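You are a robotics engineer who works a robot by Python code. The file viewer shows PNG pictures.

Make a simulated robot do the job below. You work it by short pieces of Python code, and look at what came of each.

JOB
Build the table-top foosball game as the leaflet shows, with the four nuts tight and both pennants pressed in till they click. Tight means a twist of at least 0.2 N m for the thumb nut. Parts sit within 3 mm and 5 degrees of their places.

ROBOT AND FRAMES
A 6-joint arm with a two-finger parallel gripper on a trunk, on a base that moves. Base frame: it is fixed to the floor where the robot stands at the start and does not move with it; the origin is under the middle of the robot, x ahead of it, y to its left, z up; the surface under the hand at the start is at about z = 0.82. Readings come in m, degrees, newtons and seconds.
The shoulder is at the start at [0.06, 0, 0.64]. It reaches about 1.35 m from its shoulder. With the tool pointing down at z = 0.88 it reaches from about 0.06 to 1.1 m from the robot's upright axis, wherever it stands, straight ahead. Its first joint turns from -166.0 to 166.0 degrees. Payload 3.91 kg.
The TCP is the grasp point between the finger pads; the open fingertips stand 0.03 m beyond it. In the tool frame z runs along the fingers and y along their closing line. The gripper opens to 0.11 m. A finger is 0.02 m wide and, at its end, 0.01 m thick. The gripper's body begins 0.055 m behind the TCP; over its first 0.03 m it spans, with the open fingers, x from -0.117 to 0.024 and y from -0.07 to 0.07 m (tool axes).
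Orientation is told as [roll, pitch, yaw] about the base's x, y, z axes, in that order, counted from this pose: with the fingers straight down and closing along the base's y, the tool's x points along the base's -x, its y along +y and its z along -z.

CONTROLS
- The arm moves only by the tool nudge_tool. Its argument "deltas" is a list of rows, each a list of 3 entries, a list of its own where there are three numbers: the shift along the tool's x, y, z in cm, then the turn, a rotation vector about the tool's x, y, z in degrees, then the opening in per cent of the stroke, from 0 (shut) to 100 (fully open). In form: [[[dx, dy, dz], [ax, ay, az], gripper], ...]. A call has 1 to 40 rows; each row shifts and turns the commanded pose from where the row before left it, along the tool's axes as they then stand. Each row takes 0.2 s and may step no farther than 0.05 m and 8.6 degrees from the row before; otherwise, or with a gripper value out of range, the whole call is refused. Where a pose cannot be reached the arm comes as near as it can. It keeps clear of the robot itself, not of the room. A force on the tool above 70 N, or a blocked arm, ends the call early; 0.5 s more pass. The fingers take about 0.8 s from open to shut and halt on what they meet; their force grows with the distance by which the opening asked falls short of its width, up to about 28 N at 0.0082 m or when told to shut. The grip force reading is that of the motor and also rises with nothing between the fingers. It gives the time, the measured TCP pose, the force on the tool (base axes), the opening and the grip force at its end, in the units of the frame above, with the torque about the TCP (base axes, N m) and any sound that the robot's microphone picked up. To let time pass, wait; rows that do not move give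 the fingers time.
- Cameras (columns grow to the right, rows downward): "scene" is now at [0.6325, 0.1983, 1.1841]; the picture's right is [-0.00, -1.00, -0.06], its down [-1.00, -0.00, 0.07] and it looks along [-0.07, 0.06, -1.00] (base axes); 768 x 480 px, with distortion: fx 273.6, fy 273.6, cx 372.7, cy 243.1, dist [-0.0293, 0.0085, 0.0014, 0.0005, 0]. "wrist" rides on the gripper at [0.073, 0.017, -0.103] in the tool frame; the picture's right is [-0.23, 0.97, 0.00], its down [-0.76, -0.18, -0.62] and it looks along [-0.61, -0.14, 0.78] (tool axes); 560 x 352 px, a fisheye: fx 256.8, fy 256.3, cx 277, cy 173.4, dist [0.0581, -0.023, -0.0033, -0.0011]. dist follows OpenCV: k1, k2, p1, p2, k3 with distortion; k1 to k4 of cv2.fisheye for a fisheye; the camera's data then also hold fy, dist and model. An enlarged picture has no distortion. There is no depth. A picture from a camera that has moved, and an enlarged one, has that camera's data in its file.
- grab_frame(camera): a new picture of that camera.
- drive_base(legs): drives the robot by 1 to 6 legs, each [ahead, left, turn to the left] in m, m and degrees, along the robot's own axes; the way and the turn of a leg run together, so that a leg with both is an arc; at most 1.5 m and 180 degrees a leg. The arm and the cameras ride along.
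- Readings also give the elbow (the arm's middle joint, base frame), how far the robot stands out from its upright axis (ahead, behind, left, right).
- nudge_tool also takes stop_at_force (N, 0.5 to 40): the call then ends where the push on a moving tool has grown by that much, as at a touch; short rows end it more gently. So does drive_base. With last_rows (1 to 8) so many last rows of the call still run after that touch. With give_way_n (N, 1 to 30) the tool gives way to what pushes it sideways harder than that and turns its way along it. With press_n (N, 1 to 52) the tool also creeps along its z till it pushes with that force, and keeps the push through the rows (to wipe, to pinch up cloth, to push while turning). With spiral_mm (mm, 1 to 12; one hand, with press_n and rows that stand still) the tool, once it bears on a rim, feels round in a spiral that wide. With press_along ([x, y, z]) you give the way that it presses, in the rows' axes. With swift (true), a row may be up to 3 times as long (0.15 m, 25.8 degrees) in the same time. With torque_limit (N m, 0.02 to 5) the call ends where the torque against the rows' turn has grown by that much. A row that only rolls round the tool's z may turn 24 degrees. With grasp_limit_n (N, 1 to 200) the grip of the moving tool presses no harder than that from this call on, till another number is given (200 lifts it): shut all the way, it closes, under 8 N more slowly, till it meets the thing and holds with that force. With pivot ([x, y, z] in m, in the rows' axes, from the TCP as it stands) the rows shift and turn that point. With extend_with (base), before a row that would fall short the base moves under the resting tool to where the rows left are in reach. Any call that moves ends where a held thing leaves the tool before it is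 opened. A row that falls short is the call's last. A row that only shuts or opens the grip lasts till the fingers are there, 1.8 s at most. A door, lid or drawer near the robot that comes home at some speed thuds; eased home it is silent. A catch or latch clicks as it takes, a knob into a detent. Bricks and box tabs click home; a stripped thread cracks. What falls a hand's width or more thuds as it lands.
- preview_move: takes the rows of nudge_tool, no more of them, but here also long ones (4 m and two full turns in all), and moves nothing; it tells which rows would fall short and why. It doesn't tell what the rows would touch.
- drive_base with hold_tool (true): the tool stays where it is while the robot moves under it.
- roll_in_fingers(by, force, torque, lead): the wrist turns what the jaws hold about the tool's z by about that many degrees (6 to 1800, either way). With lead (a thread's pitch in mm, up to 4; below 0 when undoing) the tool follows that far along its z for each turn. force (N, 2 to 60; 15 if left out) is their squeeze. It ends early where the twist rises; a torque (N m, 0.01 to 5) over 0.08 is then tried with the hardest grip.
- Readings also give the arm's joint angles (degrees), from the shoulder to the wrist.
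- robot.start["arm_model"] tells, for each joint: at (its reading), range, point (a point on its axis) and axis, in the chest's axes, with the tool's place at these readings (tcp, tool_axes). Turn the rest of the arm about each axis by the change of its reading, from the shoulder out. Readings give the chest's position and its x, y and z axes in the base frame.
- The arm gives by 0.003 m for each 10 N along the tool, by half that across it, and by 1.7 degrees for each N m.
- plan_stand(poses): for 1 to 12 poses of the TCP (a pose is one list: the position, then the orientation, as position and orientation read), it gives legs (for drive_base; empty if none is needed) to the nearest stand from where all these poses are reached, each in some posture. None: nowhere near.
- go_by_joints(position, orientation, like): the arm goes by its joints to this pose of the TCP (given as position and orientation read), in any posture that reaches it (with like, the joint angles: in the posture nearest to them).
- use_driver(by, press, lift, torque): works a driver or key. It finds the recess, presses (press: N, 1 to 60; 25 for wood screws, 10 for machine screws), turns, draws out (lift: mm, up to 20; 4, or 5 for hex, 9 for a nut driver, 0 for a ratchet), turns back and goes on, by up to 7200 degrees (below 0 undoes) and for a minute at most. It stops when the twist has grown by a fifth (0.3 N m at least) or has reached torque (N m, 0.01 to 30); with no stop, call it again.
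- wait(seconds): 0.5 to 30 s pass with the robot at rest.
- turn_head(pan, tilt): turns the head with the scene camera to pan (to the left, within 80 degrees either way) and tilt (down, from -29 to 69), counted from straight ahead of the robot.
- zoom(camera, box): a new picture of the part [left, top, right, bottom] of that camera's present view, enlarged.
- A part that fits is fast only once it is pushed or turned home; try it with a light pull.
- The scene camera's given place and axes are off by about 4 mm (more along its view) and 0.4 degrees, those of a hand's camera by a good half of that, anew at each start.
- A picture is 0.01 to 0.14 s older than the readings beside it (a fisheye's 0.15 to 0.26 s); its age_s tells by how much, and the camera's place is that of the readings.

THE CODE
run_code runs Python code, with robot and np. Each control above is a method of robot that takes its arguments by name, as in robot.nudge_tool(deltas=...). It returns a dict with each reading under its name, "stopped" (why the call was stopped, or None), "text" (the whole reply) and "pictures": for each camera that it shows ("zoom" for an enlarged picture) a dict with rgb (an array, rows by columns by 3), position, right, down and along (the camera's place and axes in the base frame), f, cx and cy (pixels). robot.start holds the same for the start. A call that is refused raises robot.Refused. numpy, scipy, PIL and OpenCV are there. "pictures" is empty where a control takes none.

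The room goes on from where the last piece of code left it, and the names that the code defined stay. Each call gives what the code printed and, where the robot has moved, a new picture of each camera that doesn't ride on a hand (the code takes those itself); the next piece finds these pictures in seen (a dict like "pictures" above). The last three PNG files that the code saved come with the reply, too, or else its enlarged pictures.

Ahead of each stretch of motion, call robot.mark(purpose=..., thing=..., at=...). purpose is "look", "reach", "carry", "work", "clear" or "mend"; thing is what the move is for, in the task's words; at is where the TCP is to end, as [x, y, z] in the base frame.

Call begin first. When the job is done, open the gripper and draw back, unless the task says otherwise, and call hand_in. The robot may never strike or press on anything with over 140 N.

Request:
begin()

```text
The code runs in /workdir/runs/start0.
time: 0.0
position: [0.5292, 0.1926, 1.1469]
orientation: [0.1, 0.1, 0.1]
force: [0.7, -0.2, -0.3]
torque: [0.02, 0.03, -0.04]
grip_width: 0.1102
grip_force: 0.0
joint angles: [-22.4, -7.5, 0.0, 89.8, 0.0, 97.7, 22.4]
elbow: [0.0325, -0.0135, 1.2334]
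robot x, y, heading: [0.0021, 0.0012, -0.0]
stands out: [0.652, 0.305, 0.305, 0.305]
chest position: [0.0606, -0.0002, 0.6389]
chest axes: [[1.0, 0.0, -0.0022], [0.0, 1.0, -0.0005], [0.0022, 0.0005, 1.0]]
head pan, tilt: [3.6, 4.0]
at 0 s; pictures: scene
```

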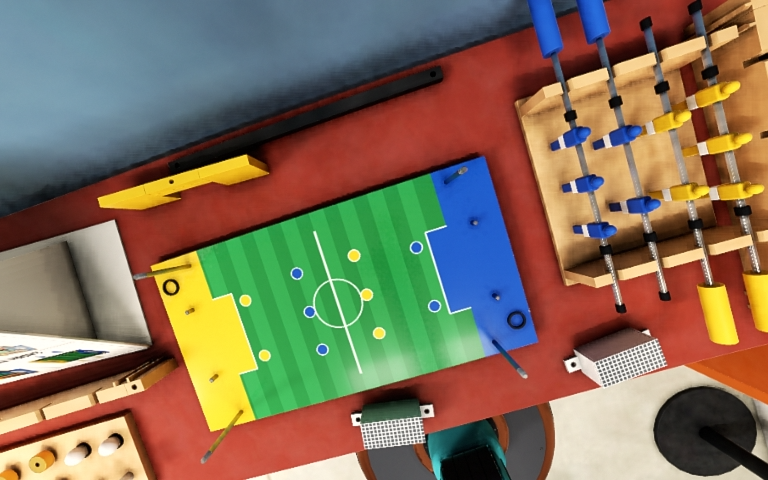

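```python
import json, os
print(os.getcwd(), os.listdir('.'))
s=robot.start
for k,v in s.items():
    if k=='pictures':
        for c,p in v.items():
            print(c,{kk:(vv if kk!='rgb' else vv.shape) for kk,vv in p.items()})
    else: print(k,v)
from PIL import Image
w=robot.grab_frame(camera='wrist')
p=w['pictures']['wrist']
print({kk:(vv if kk!='rgb' else vv.shape) for kk,vv in p.items()})
Image.fromarray(p['rgb']).resize((1120,704),Image.LANCZOS).save('w.png')
```

```text
/workdir/runs/start0 ['now.json', '.link', '.new', '.mark', '.shown', 'printed.txt', 'pics']
stopped None
text time: 0.0
position: [0.5292, 0.1926, 1.1469]
orientation: [0.1, 0.1, 0.1]
force: [0.7, -0.2, -0.3]
torque: [0.02, 0.03, -0.04]
grip_width: 0.1102
grip_force: 0.0
joint angles: [-22.4, -7.5, 0.0, 89.8, 0.0, 97.7, 22.4]
elbow: [0.0325, -0.0135, 1.2334]
robot x, y, heading: [0.0021, 0.0012, -0.0]
stands out: [0.652, 0.305, 0.305, 0.305]
chest position: [0.0606, -0.0002, 0.6389]
chest axes: [[1.0, 0.0, -0.0022], [0.0, 1.0, -0.0005], [0.0022, 0.0005, 1.0]]
head pan, tilt: [3.6, 4.0]
time 0.0
position [0.5292, 0.1926, 1.1469]
orientation [0.1, 0.1, 0.1]
force [0.7, -0.2, -0.3]
torque [0.02, 0.03, -0.04]
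grip_width 0.1102
grip_force 0.0
joint angles [-22.4, -7.5, 0.0, 89.8, 0.0, 97.7, 22.4]
elbow [0.0325, -0.0135, 1.2334]
robot x, y, heading [0.0021, 0.0012, -0.0]
stands out [0.652, 0.305, 0.305, 0.305]
chest position [0.0606, -0.0002, 0.6389]
chest axes [[1.0, 0.0, -0.0022], [0.0, 1.0, -0.0005], [0.0022, 0.0005, 1.0]]
head pan, tilt [3.6, 4.0]
scene {'position': array([0.6325, 0.1983, 1.1841]), 'right': array([-4.000e-04, -9.981e-01, -6.200e-02]), 'down': array([-0.9975, -0.004 ,  0.0712]), 'along': array([-0.0713,  0.0618, -0.9955]), 'f': 273.6, 'cx': 372.7, 'cy': 243.1, 'fy': 273.6, 'dist': array([-0.0293,  0.0085,  0.0014,  0.0005,  0.    ]), 'model': 'radial', 'age_s': 0.022, 'rgb': (480, 768, 3)}
wrist {'position': array([0.4565, 0.2102, 1.2515]), 'right': array([ 0.2295,  0.9734, -0.0024]), 'down': array([ 0.762 , -0.1781,  0.6226]), 'along': array([ 0.6055, -0.1447, -0.7826]), 'f': 256.8, 'cx': 277.0, 'cy': 173.4, 'fy': 256.3, 'dist': array([ 0.0581, -0.023 , -0.0033, -0.0011]), 'model': 'fisheye', 'age_s': 0.16, 'rgb': (352, 560, 3)}
arm_model {'at': [-22.38, -7.53, 0.0, 89.76, -0.03, 97.71, 22.4], 'range': [[-164.0, 164.0], [-84.0, 118.0], [0.0, 0.0], [2.0, 147.0], [-164.0, 164.0], [-115.0, 115.0], [-172.0, 172.0]], 'point': [[-0.0011, -0.0003, -0.1493], [-0.0014, -0.0003, 0.0007], [-0.0234, -0.0093, 0.1769], [-0.0322, -0.0128, 0.5943], [0.1223, 0.0509, 0.6642], [0.4631, 0.1912, 0.7154], [0.4633, 0.1913, 0.6454]], 'axis': [[0.0022, 0.0005, -1.0], [-0.3808, 0.9247, -0.0004], [0.0, 0.0, 0.0], [-0.3808, 0.9247, -0.0004], [0.9159, 0.3772, 0.1375], [-0.3807, 0.9247, -0.0009], [0.0035, 0.0005, -1.0]], 'slides': [False, False, False, False, False, False, False], 'tcp': [0.4638, 0.1913, 0.5104], 'tool_axes': [[-1.0, 0.0004, -0.0035], [0.0004, 1.0, 0.0005], [0.0035, 0.0005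, -1.0]]}
{'position': array([0.4565, 0.2102, 1.2515]), 'right': array([ 0.2295,  0.9734, -0.0024]), 'down': array([ 0.762 , -0.1781,  0.6226]), 'along': array([ 0.6055, -0.1447, -0.7826]), 'f': 256.8, 'cx': 277.0, 'cy': 173.4, 'fy': 256.3, 'dist': array([ 0.0581, -0.023 , -0.0033, -0.0011]), 'model': 'fisheye', 'age_s': 0.16, 'rgb': (352, 560, 3)}
at 0 s; pictures: w.png
```

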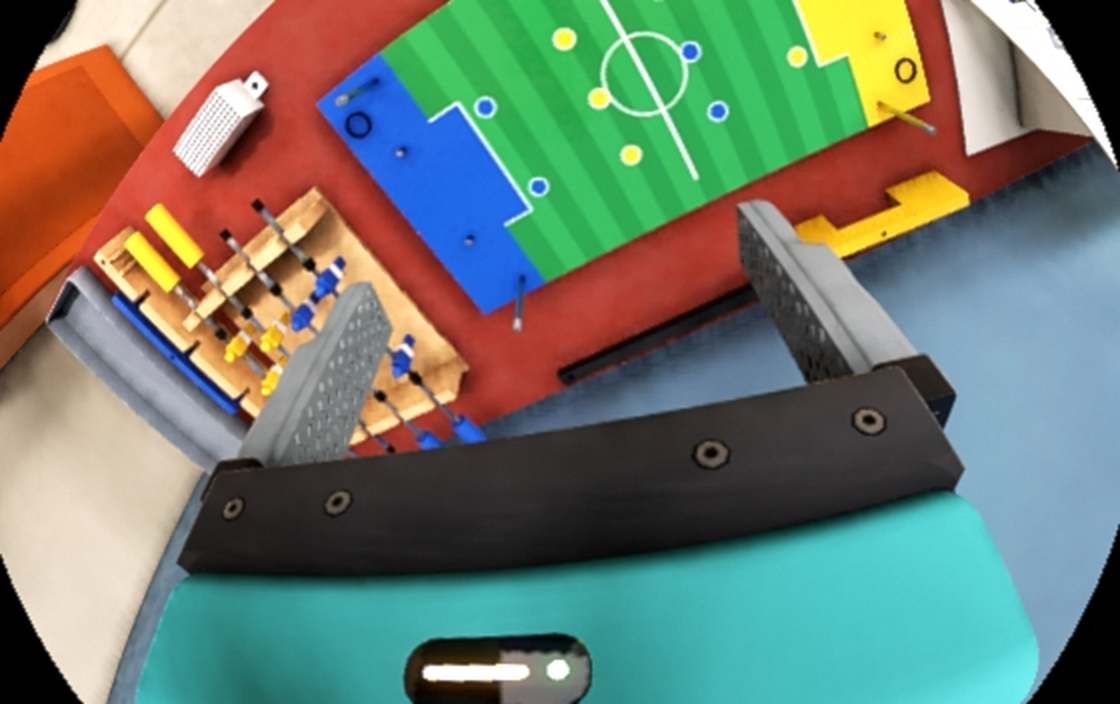

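```python
def show(rgb,name,scale=1):
    im=Image.fromarray(rgb)
    if scale!=1: im=im.resize((int(im.width*scale),int(im.height*scale)),Image.LANCZOS)
    im.save(name)
z=robot.zoom(camera='scene',box=[0,200,256,480])
print({kk:(vv if kk!='rgb' else vv.shape) for kk,vv in z['pictures']['zoom'].items()})
show(z['pictures']['zoom']['rgb'],'z1.png')
z=robot.zoom(camera='scene',box=[490,0,768,400])
show(z['pictures']['zoom']['rgb'],'z2.png')
z=robot.zoom(camera='scene',box=[80,40,480,290])
show(z['pictures']['zoom']['rgb'],'z3.png')
```

```text
{'position': array([0.6325, 0.1983, 1.1841]), 'right': array([-4.000e-04, -9.981e-01, -6.200e-02]), 'down': array([-0.9975, -0.004 ,  0.0712]), 'along': array([-0.0713,  0.0618, -0.9955]), 'f': 457.5, 'cx': 682.5, 'cy': 75.3, 'age_s': 0.022, 'rgb': (480, 768, 3)}
at 0 s; pictures: z1.png, z2.png, z3.png
```

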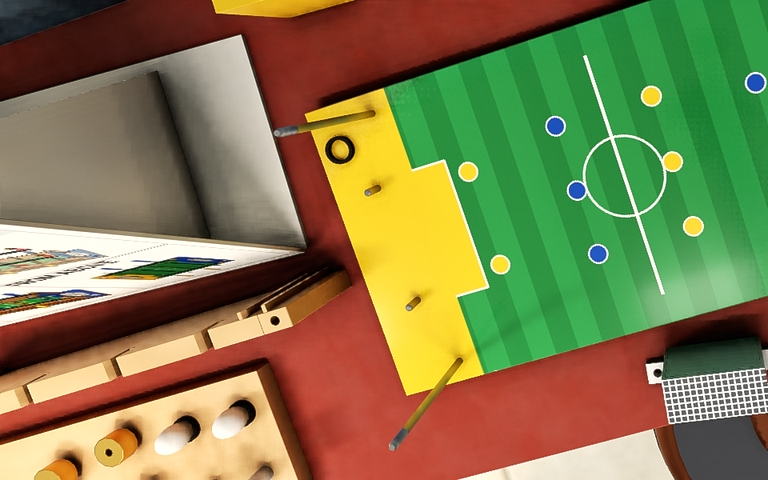

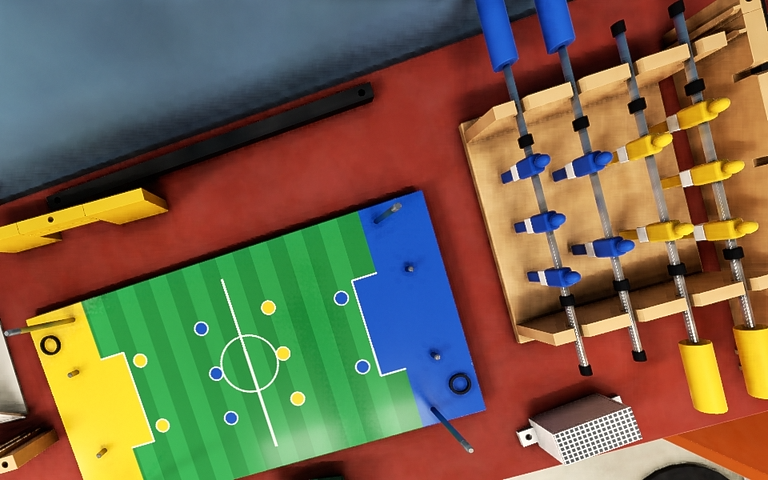

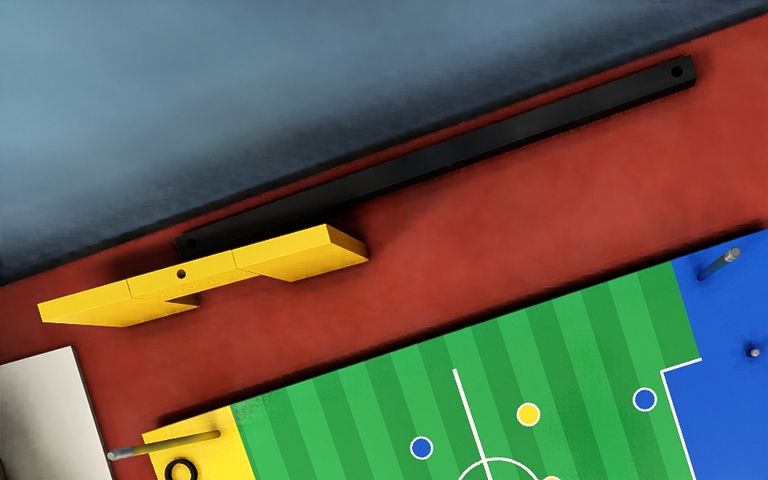

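```python
robot.mark(purpose='look',thing='leaflet',at=[0.529,0.193,1.147])
r=robot.turn_head(pan=40,tilt=10)
print(r['text'])
for c,p in r['pictures'].items(): print(c,{kk:(vv if kk!='rgb' else vv.shape) for kk,vv in p.items()})
```

```text
time: 1.4
position: [0.5294, 0.1922, 1.1467]
orientation: [0.0, 0.1, 0.1]
force: [-0.6, 0.1, 0.8]
torque: [0.01, 0.01, 0.02]
grip_width: 0.1102
grip_force: 0.1
joint angles: [-22.3, -7.5, 0.0, 89.8, 0.0, 97.8, 22.4]
elbow: [0.0325, -0.0135, 1.2334]
robot x, y, heading: [0.0021, 0.0012, -0.0]
stands out: [0.65, 0.305, 0.305, 0.305]
chest position: [0.0606, -0.0002, 0.6389]
chest axes: [[1.0, 0.0, -0.0022], [0.0, 1.0, -0.0005], [0.0022, 0.0005, 1.0]]
head pan, tilt: [40.0, 9.9]
at 1 s; pictures: scene
```

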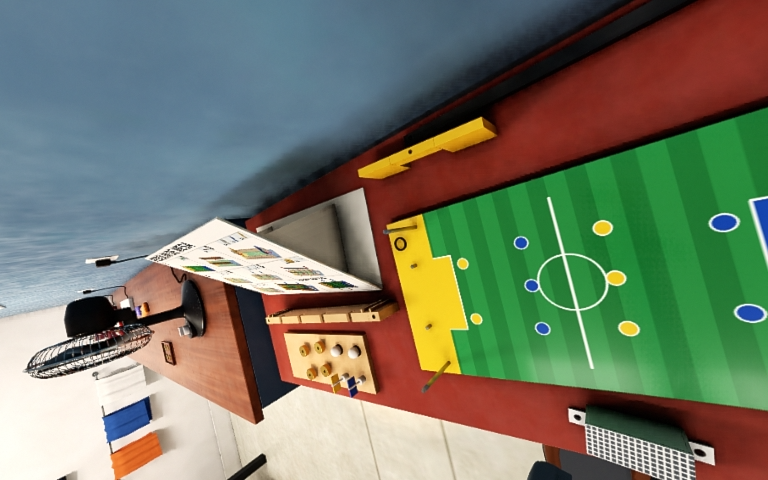

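```python
p=seen['scene']
print({kk:(vv if kk!='rgb' else vv.shape) for kk,vv in p.items()})
S1=p
z=robot.zoom(camera='scene',box=[140,190,400,320]); ZL=z['pictures']['zoom']
print({kk:(vv if kk!='rgb' else vv.shape) for kk,vv in ZL.items()})
show(ZL['rgb'],'z1.png',1.5)
z=robot.zoom(camera='scene',box=[255,290,415,410]); ZT=z['pictures']['zoom']
show(ZT['rgb'],'z2.png',1.5)
```

```text
{'position': array([0.6231, 0.2527, 1.2043]), 'right': array([-0.0016, -0.7664, -0.6424]), 'down': array([-0.9849, -0.1101,  0.1337]), 'along': array([-0.1732,  0.6329, -0.7546]), 'f': 273.6, 'cx': 372.7, 'cy': 243.1, 'fy': 273.6, 'dist': array([-0.0293,  0.0085,  0.0014,  0.0005,  0.    ]), 'model': 'radial', 'age_s': 0.046, 'rgb': (480, 768, 3)}
{'position': array([0.6231, 0.2527, 1.2043]), 'right': array([-0.0016, -0.7664, -0.6424]), 'down': array([-0.9849, -0.1101,  0.1337]), 'along': array([-0.1732,  0.6329, -0.7546]), 'f': 793.7, 'cx': 688.5, 'cy': 205.7, 'age_s': 0.046, 'rgb': (480, 768, 3)}
at 1 s; pictures: z1.png, z2.png
```

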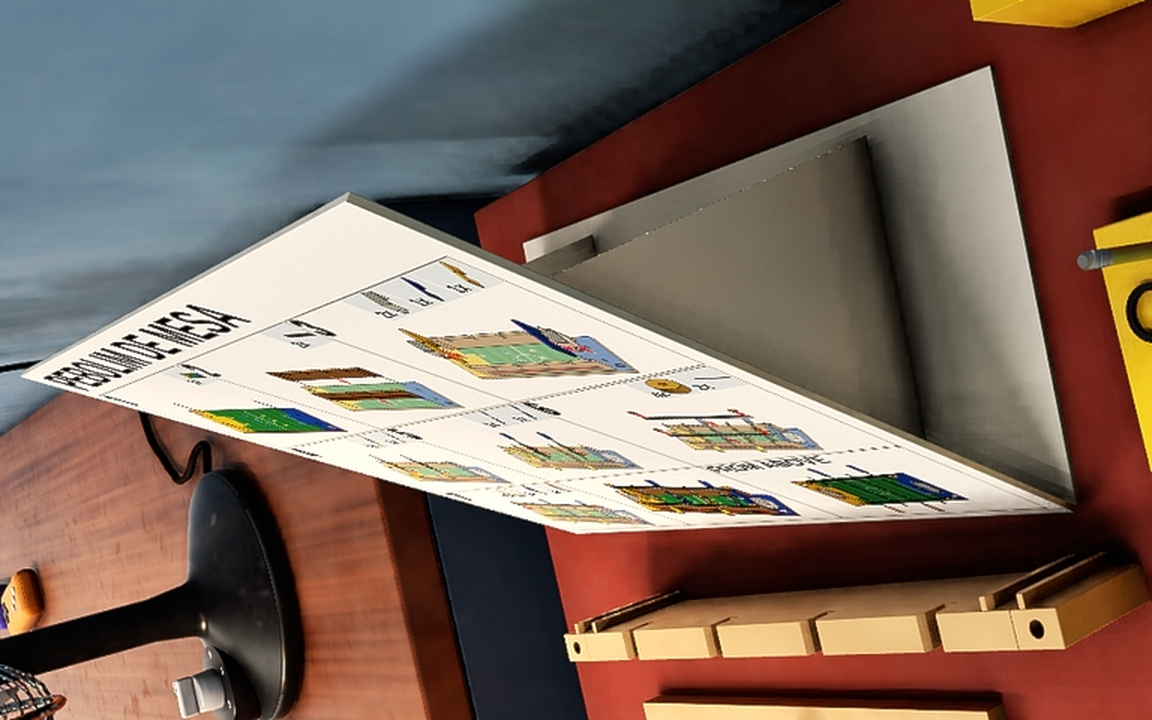

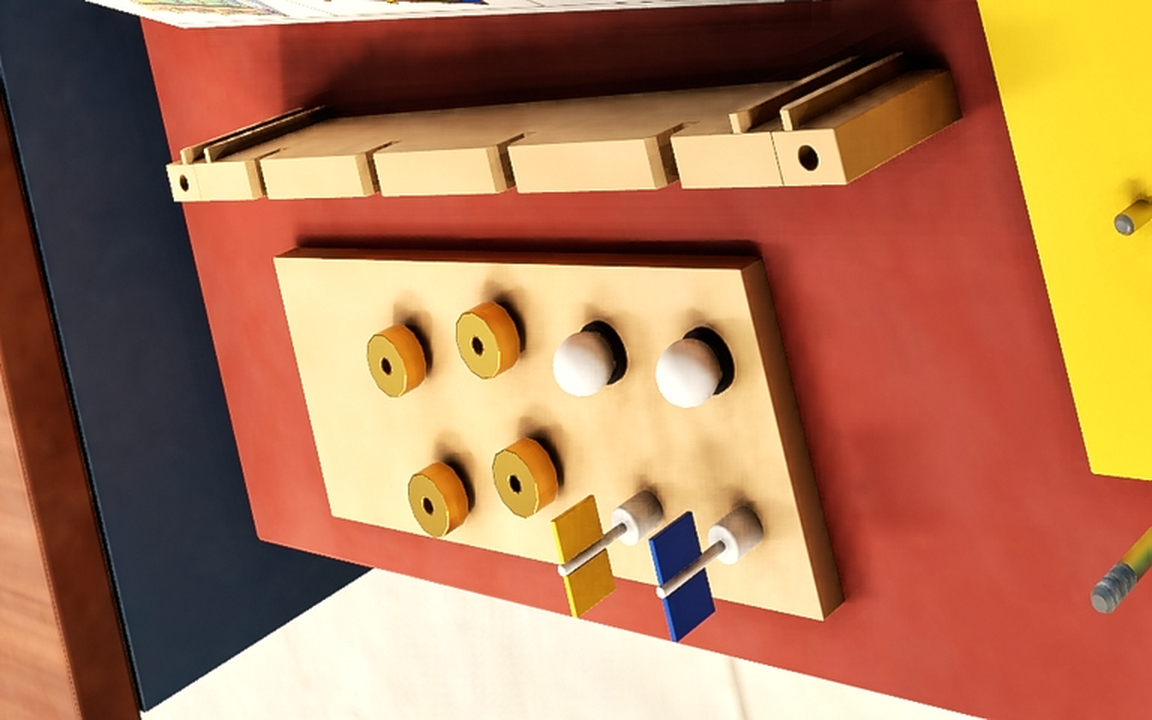

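```python
import cv2
from scipy.spatial.transform import Rotation as Rot
def camR(p): return np.stack([p['right'],p['down'],p['along']],1)
def orth(R):
    u,s,v=np.linalg.svd(R); return u@v
def ray(p,uv):
    uv=np.array(uv,float).reshape(-1,1,2)
    K=np.array([[p['f'],0,p['cx']],[0,p.get('fy',p['f']),p['cy']],[0,0,1]])
    if p.get('model')=='fisheye':
        n=cv2.fisheye.undistortPoints(uv,K,np.array(p['dist'],float)).reshape(-1,2)
    elif 'dist' in p:
        n=cv2.undistortPointsIter(uv,K,np.array(p['dist'],float),None,None,(3,50,1e-9)).reshape(-1,2)
    else:
        n=(uv.reshape(-1,2)-[p['cx'],p['cy']])/p['f']
    d=np.c_[n,np.ones(len(n))]@orth(camR(p)).T
    return d/np.linalg.norm(d,axis=1,keepdims=True)
def proj(p,P):
    P=np.array(P,float).reshape(-1,3)
    c=(P-p['position'])@orth(camR(p))
    f=p['f'];fy=p.get('fy',f)
    if p.get('model')=='fisheye':
        r=np.hypot(c[:,0],c[:,1]);th=np.arctan2(r,c[:,2]);k=p['dist']
        td=th*(1+k[0]*th**2+k[1]*th**4+k[2]*th**6+k[3]*th**8)
        x=c[:,0]/np.maximum(r,1e-12)*td;y=c[:,1]/np.maximum(r,1e-12)*td
    else:
        x=c[:,0]/c[:,2];y=c[:,1]/c[:,2]
        if 'dist' in p:
            k1,k2,p1,p2,k3=p['dist'];r2=x*x+y*y;rad=1+k1*r2+k2*r2*r2+k3*r2**3
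            x,y=x*rad+2*p1*x*y+p2*(r2+2*x*x),y*rad+p1*(r2+2*y*y)+2*p2*x*y
        x=np.where(c[:,2]>0,x,1e4)
    return np.c_[x*f+p['cx'],y*fy+p['cy']]
def onz(p,uv,z):
    d=ray(p,uv); t=(z-p['position'][2])/d[:,2]
    return p['position']+d*t[:,None]
def tri(obs):
    A=np.zeros((3,3));b=np.zeros(3)
    for p,uv in obs:
        d=ray(p,uv)[0];M=np.eye(3)-np.outer(d,d);A+=M;b+=M@p['position']
    X=np.linalg.solve(A,b)
    return X,[np.round(proj(p,X)[0]-np.array(uv),1).tolist() for p,uv in obs]
def zoom(box,cam='scene'):
    return robot.zoom(camera=cam,box=[float(b) for b in box])['pictures']['zoom']
def mosaic(box,cam='scene',w=128,h=80):
    out=[]
    xs=np.arange(box[0],box[2]-w*0.15,w*0.85); ys=np.arange(box[1],box[3]-h*0.15,h*0.85)
    W,H=(768,480) if cam=='scene' else (560,352)
    for y in ys:
        for x in xs:
            x0=min(x,W-w);y0=min(y,H-h)
            out.append(zoom([x0,y0,x0+w,y0+h],cam))
    return out
def render(pics,O,ex,ey,nx,ny):
    # sample plane O+i*ex+j*ey from list of pictures
    I,J=np.meshgrid(np.arange(nx),np.arange(ny))
    P=np.array(O)+I.reshape(-1,1)*np.array(ex)+J.reshape(-1,1)*np.array(ey)
    out=np.zeros((ny,nx,3),np.uint8);best=np.zeros((ny,nx))
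    for p in pics:
        uv=proj(p,P).reshape(ny,nx,2).astype(np.float32)
        h,w=p['rgb'].shape[:2]
        sc=np.minimum(np.minimum(uv[...,0],w-1-uv[...,0]),np.minimum(uv[...,1],h-1-uv[...,1]))
        sc=np.where(sc>0,np.minimum(sc,40)*p['f']+sc*1e-3,0)
        m=sc>best
        if m.any():
            im=cv2.remap(p['rgb'],uv[...,0],uv[...,1],cv2.INTER_CUBIC)
            out[m]=im[m];best[m]=sc[m]
    return out
ML=mosaic([140,210,390,305])
print(len(ML),[m['f'] for m in ML])
cs=np.array([[22,378],[350,203],[1066,510],[578,533]])/1.5
print(onz(ZL,cs[2:],0.823))
d=ray(ZL,cs)
B=onz(ZL,cs[2:],0.823); BR,BL=B
# top corners: find depth s.t. parallelogram
A=np.stack([d[0],-d[1]],1); t=np.linalg.lstsq(A,BL-BR,rcond=None)[0]
TL=ZL['position']+d[0]*t[0];TR=ZL['position']+d[1]*t[1]
print(TL,TR,np.linalg.norm(TL-TR),np.linalg.norm(TL-BL))
im=render(ML,TL,(TR-TL)/1100,(BL-TL)/1400,1100,1400)
show(im,'leaf.png')
```

```text
6 [1592.0, 1630.6, 1634.1, 1588.9, 1622.1, 1625.5]
[[0.45028377 0.55414309 0.823     ]
 [0.34086634 0.96552358 0.823     ]]
[0.49213721 0.98205691 1.08926121] [0.59819721 0.56981895 1.08764692] 0.42566591530577874 0.306677773283554
at 1 s; pictures: leaf.png
```

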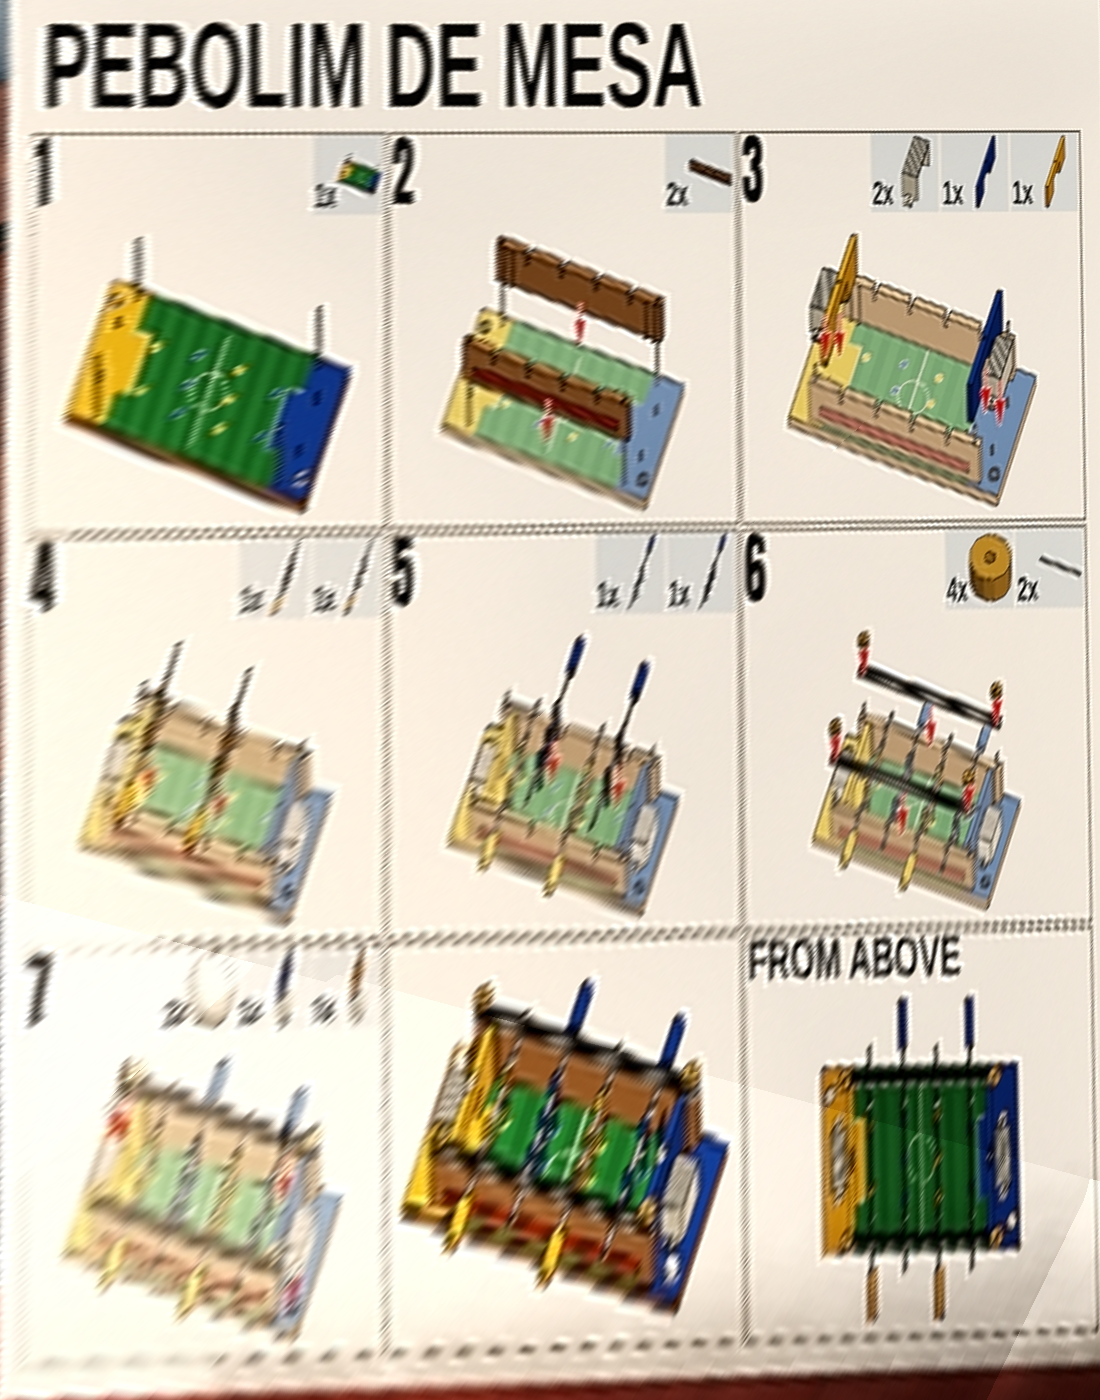

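```python
M1=mosaic([240,100,768,480]); print(len(M1))
robot.mark(purpose='look',thing='rods and walls',at=[0.529,0.193,1.147])
r=robot.turn_head(pan=-40,tilt=5)
print(r['text'])
```

```text
30
time: 3.4
position: [0.5294, 0.1922, 1.1467]
orientation: [0.0, 0.1, 0.1]
force: [-0.7, 0.3, 0.3]
torque: [-0.01, 0.03, 0.04]
grip_width: 0.1102
grip_force: 0.0
joint angles: [-22.3, -7.5, 0.0, 89.8, 0.0, 97.8, 22.4]
elbow: [0.0325, -0.0135, 1.2334]
robot x, y, heading: [0.0021, 0.0012, -0.0]
stands out: [0.652, 0.305, 0.305, 0.305]
chest position: [0.0606, -0.0002, 0.6389]
chest axes: [[1.0, 0.0, -0.0022], [0.0, 1.0, -0.0005], [0.0022, 0.0005, 1.0]]
head pan, tilt: [-39.9, 5.1]
at 3 s; pictures: scene, 043_zoom.png, 044_zoom.png, 045_zoom.png
```

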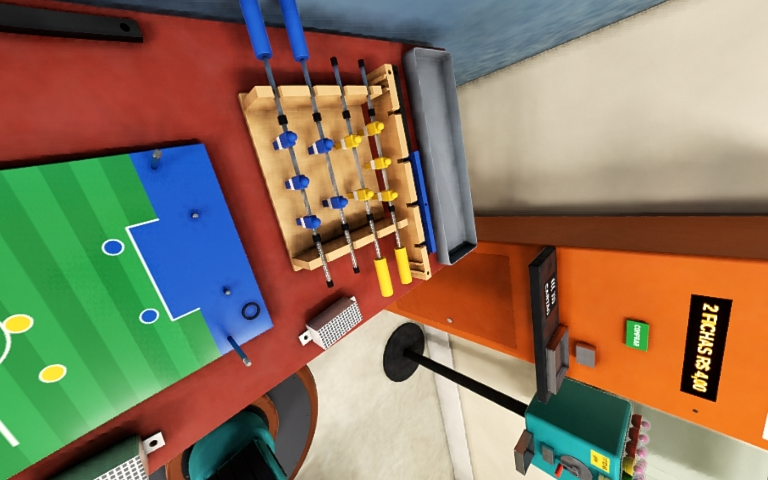

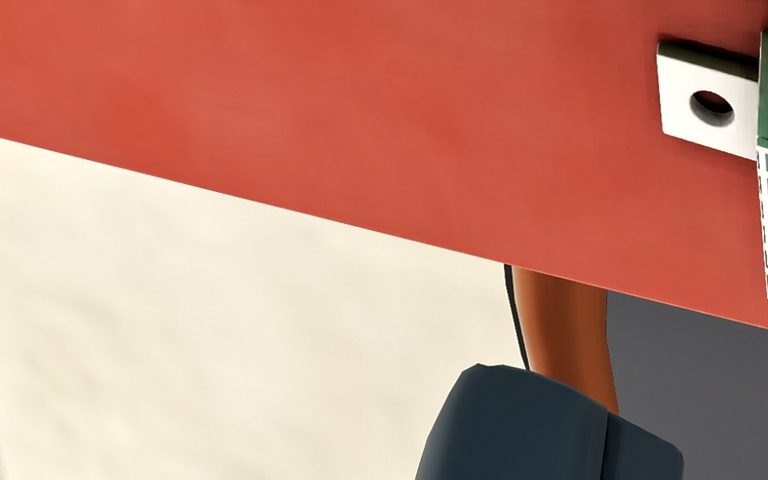

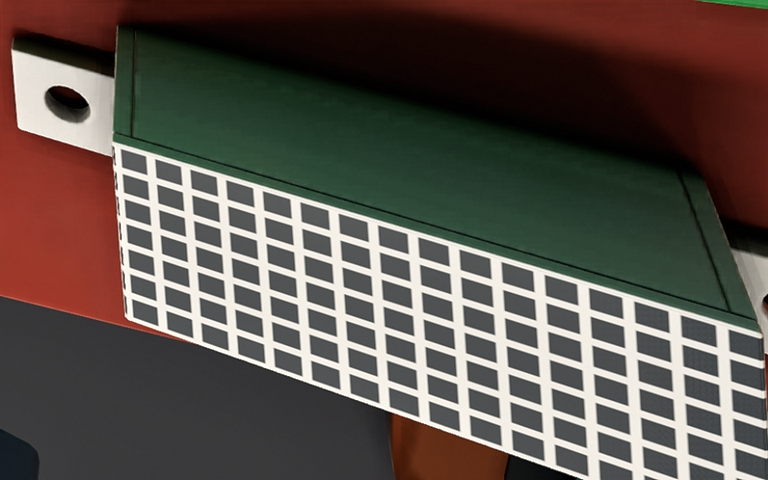

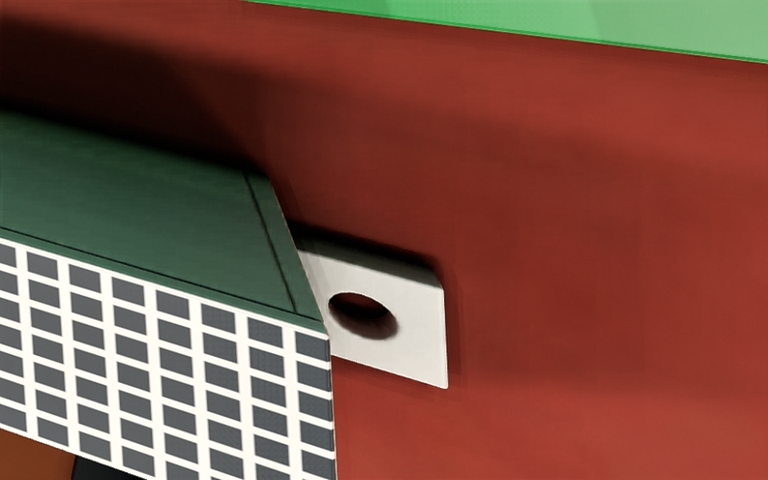

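```python
S2=seen['scene']; S0=robot.start['pictures']['scene']
print({kk:(vv if kk!='rgb' else vv.shape) for kk,vv in S2.items()})
M2=mosaic([0,0,500,480]); print(len(M2))
z=zoom([300,40,500,165]); show(z['rgb'],'z1.png',1.5)
z=zoom([300,165,500,290]); show(z['rgb'],'z2.png',1.5)
z=zoom([200,250,400,375]); show(z['rgb'],'z3.png',1.5)
```

```text
{'position': array([0.631 , 0.1324, 1.2051]), 'right': array([ 0.001 , -0.7661,  0.6427]), 'down': array([-0.9959,  0.0571,  0.0696]), 'along': array([-0.09  , -0.6402, -0.7629]), 'f': 273.6, 'cx': 372.7, 'cy': 243.1, 'fy': 273.6, 'dist': array([-0.0293,  0.0085,  0.0014,  0.0005,  0.    ]), 'model': 'radial', 'age_s': 0.049, 'rgb': (480, 768, 3)}
35
at 3 s; pictures: z1.png, z2.png, z3.png
```

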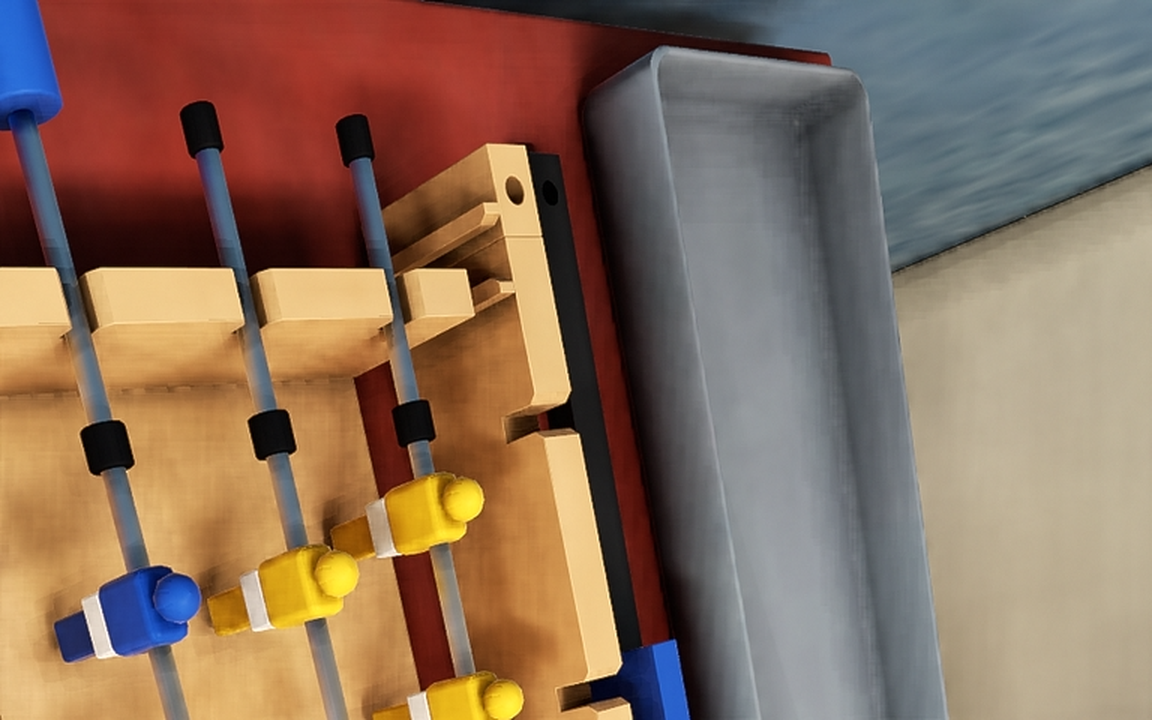

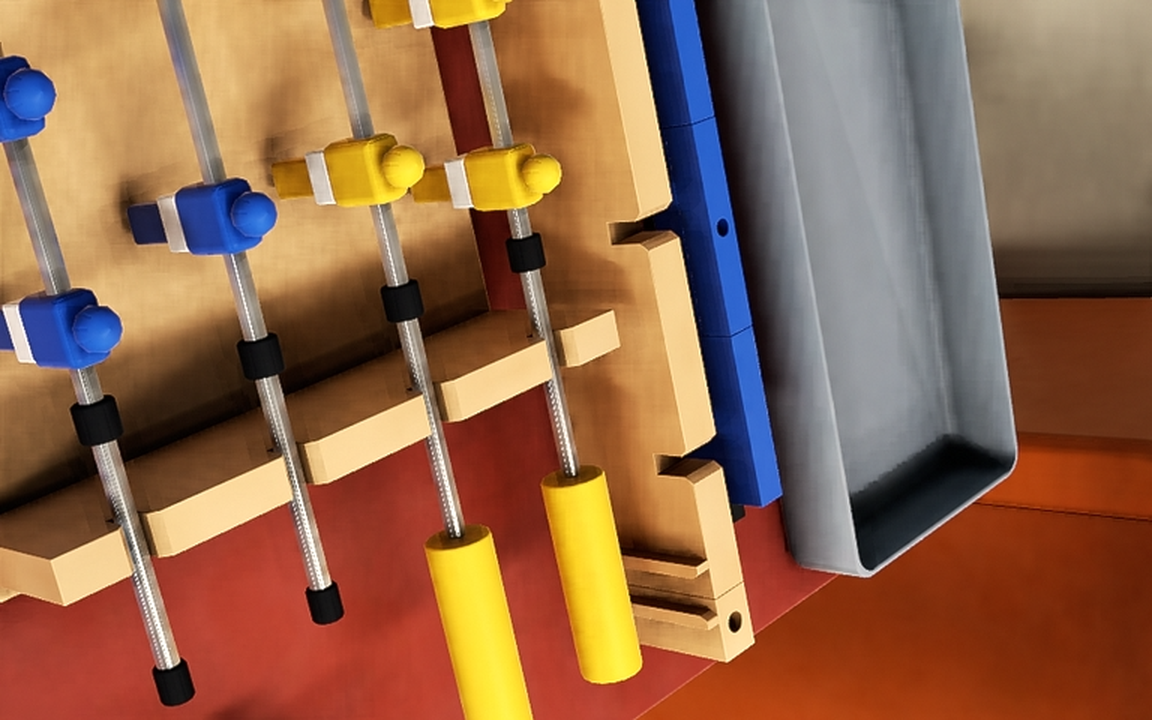

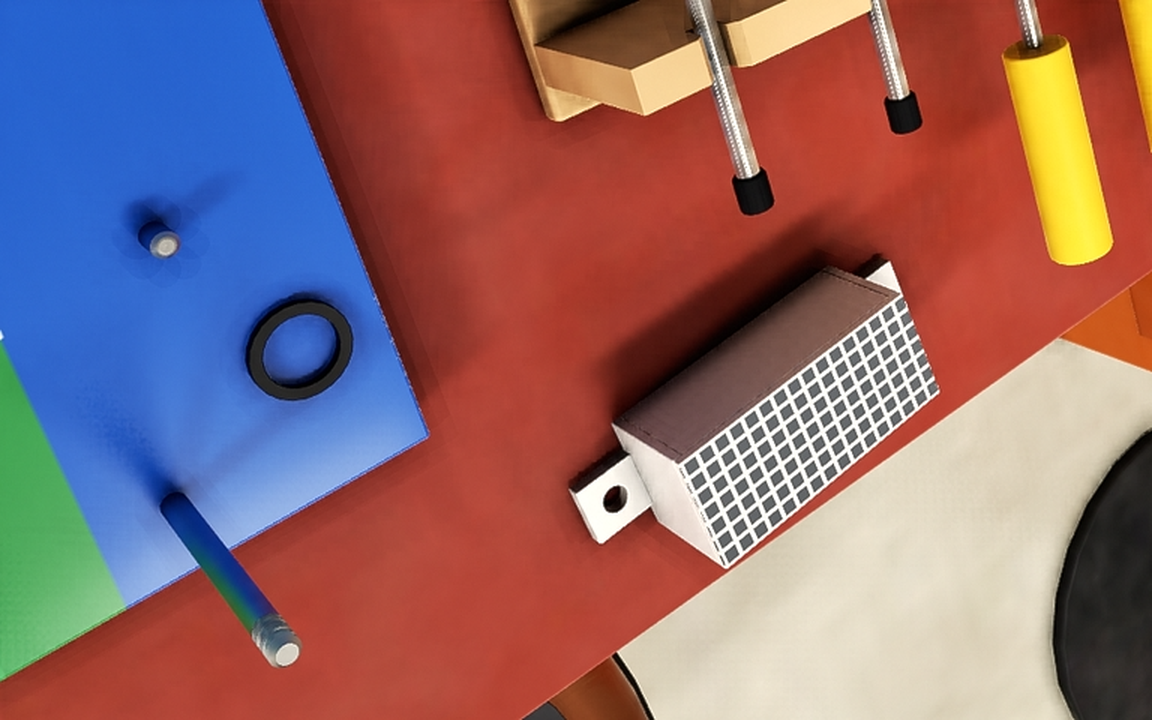

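```python
def topmap(pics,z,x0,x1,y0,y1,res=0.001,name='map.png',grid=0.05):
    nx=int((y1-y0)/res);ny=int((x1-x0)/res)
    im=render(pics,[x1,y1,z],[0,-res,0],[-res,0,0],nx,ny).copy()
    if grid:
        for x in np.arange(np.ceil(x0/grid)*grid,x1,grid):
            j=int(round((x1-x)/res)); im[j:j+1,::3]=255; cv2.putText(im,'%.2f'%x,(2,j-2),0,0.4,(255,255,255),1)
        for y in np.arange(np.ceil(y0/grid)*grid,y1,grid):
            i=int(round((y1-y)/res)); im[::3,i:i+1]=255; cv2.putText(im,'%.2f'%y,(i+2,12),0,0.4,(255,255,255),1)
    show(im,name); return im
topmap(M1+[S1],0.82,0.1,0.9,-0.1,1.1,0.001,'map1.png',0.1)
topmap(M2+[S2],0.82,0.1,1.1,-0.8,0.4,0.001,'map2.png',0.1)
# pitch features in the three views
pts={'ybig1':[(S0,(353.5,255.8)),(S1,(602.5,228))],
'bsm':[(S0,(416,247.5)),(S1,(724,222)),(S2,(112.5,247))],
'bsm2':[(S0,(434.5,306)),(S1,(750,313)),(S2,(149,316))],
'y3':[(S0,(378.7,333)),(S1,(628.5,328.5)),(S2,(52,373.5))]}
for k,v in pts.items(): print(k,tri(v))
```

```text
ybig1 (array([0.58763619, 0.2482759 , 0.80894502]), [[0.0, 0.2], [-0.0, -0.2]])
bsm (array([0.60019384, 0.16244362, 0.80756532]), [[-0.2, -0.3], [0.3, -0.5], [0.2, 0.9]])
bsm2 (array([0.51848802, 0.13624721, 0.80726061]), [[-0.4, -0.2], [0.6, -0.3], [0.3, 0.5]])
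y3 (array([0.47931573, 0.21339908, 0.81105818]), [[-0.2, 0.0], [0.2, -0.6], [0.3, 0.6]])
at 3 s; pictures: map1.png, map2.png
```

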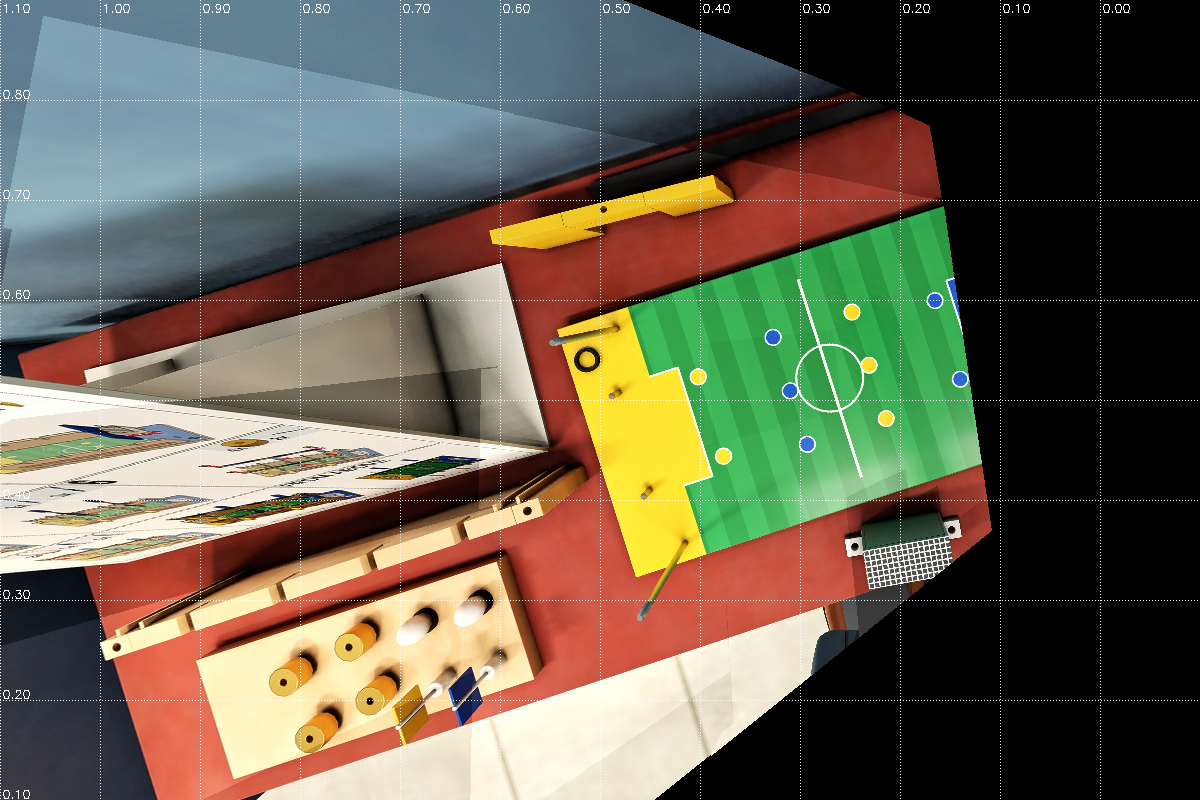

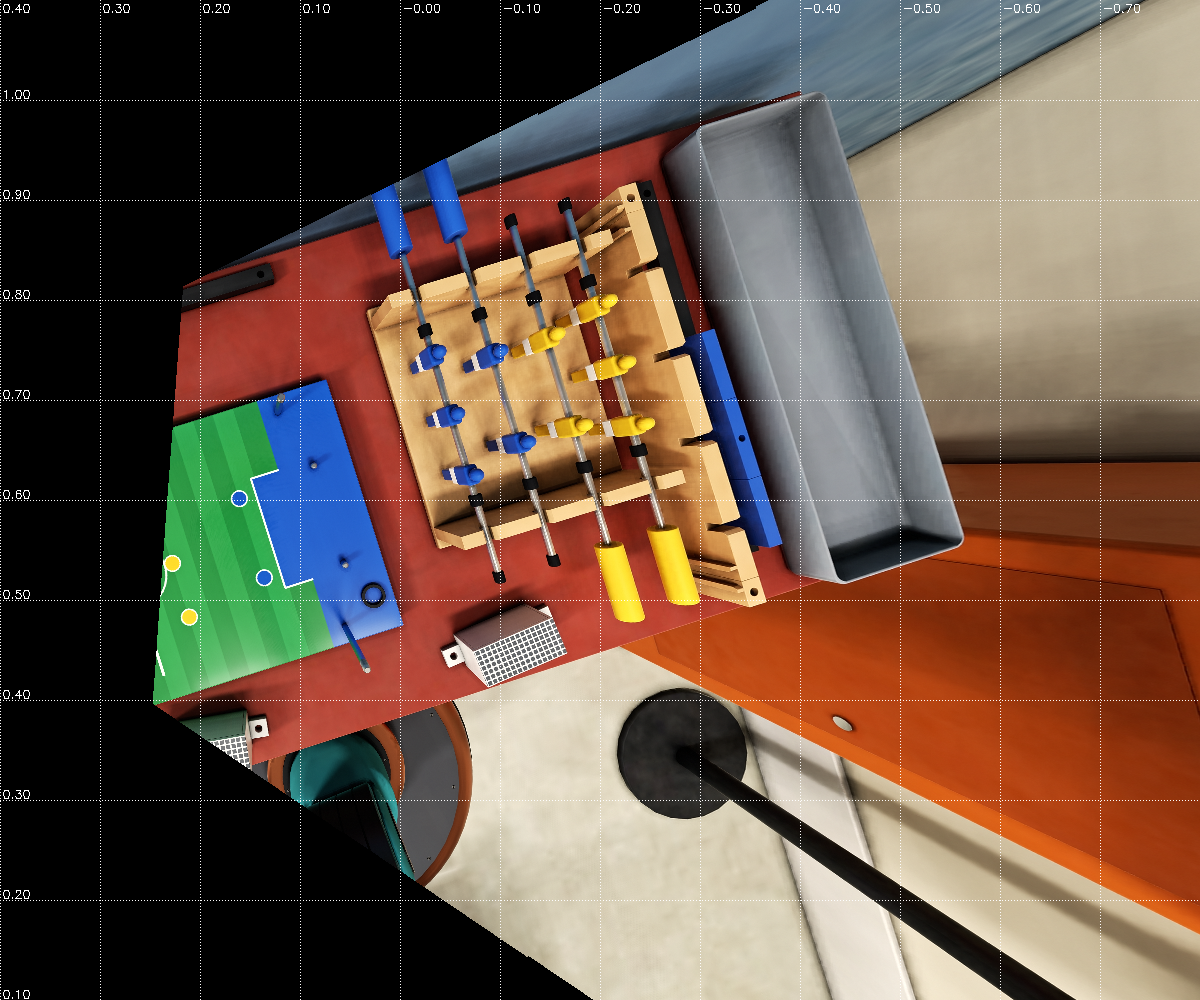

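```python
W0=robot.grab_frame(camera='wrist')['pictures']['wrist']
def info(p): return {kk:(vv if kk!='rgb' else vv.shape) for kk,vv in p.items()}
print(info(W0))
z=zoom([230,30,323,88],'wrist'); print(info(z)); show(z['rgb'],'z1.png')
z=zoom([80,30,173,88],'wrist'); print(info(z)); show(z['rgb'],'z2.png')
z=zoom([400,10,493,68],'wrist'); print(info(z)); show(z['rgb'],'z3.png')
print(os.listdir('pics')[:10])
```

```text
{'position': array([0.4567, 0.2098, 1.2514]), 'right': array([ 0.2295,  0.9734, -0.0032]), 'down': array([ 0.7627, -0.1778,  0.6219]), 'along': array([ 0.6047, -0.1451, -0.7831]), 'f': 256.8, 'cx': 277.0, 'cy': 173.4, 'fy': 256.3, 'dist': array([ 0.0581, -0.023 , -0.0033, -0.0011]), 'model': 'fisheye', 'age_s': 0.187, 'rgb': (352, 560, 3)}
{'position': array([0.4567, 0.2098, 1.2514]), 'right': array([ 0.2295,  0.9734, -0.0032]), 'down': array([ 0.7627, -0.1778,  0.6219]), 'along': array([ 0.6047, -0.1451, -0.7831]), 'f': 1393.6, 'cx': 282.9, 'cy': 952.2, 'age_s': 0.187, 'rgb': (560, 560, 3)}
{'position': array([0.4567, 0.2098, 1.2514]), 'right': array([ 0.2295,  0.9734, -0.0032]), 'down': array([ 0.7627, -0.1778,  0.6219]), 'along': array([ 0.6047, -0.1451, -0.7831]), 'f': 895.1, 'cx': 953.0, 'cy': 789.2, 'age_s': 0.187, 'rgb': (560, 560, 3)}
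{'position': array([0.4567, 0.2098, 1.2514]), 'right': array([ 0.2295,  0.9734, -0.0032]), 'down': array([ 0.7627, -0.1778,  0.6219]), 'along': array([ 0.6047, -0.1451, -0.7831]), 'f': 728.4, 'cx': -394.3, 'cy': 810.6, 'age_s': 0.187, 'rgb': (560, 560, 3)}
['011_zoom.png', '001_scene.png', '050_zoom.json', '075_zoom.png', '021_zoom.png', '087_zoom.png', '066_zoom.json', '080_zoom.png', '031_zoom.json', '024_zoom.json']
at 3 s; pictures: z1.png, z2.png, z3.png
```

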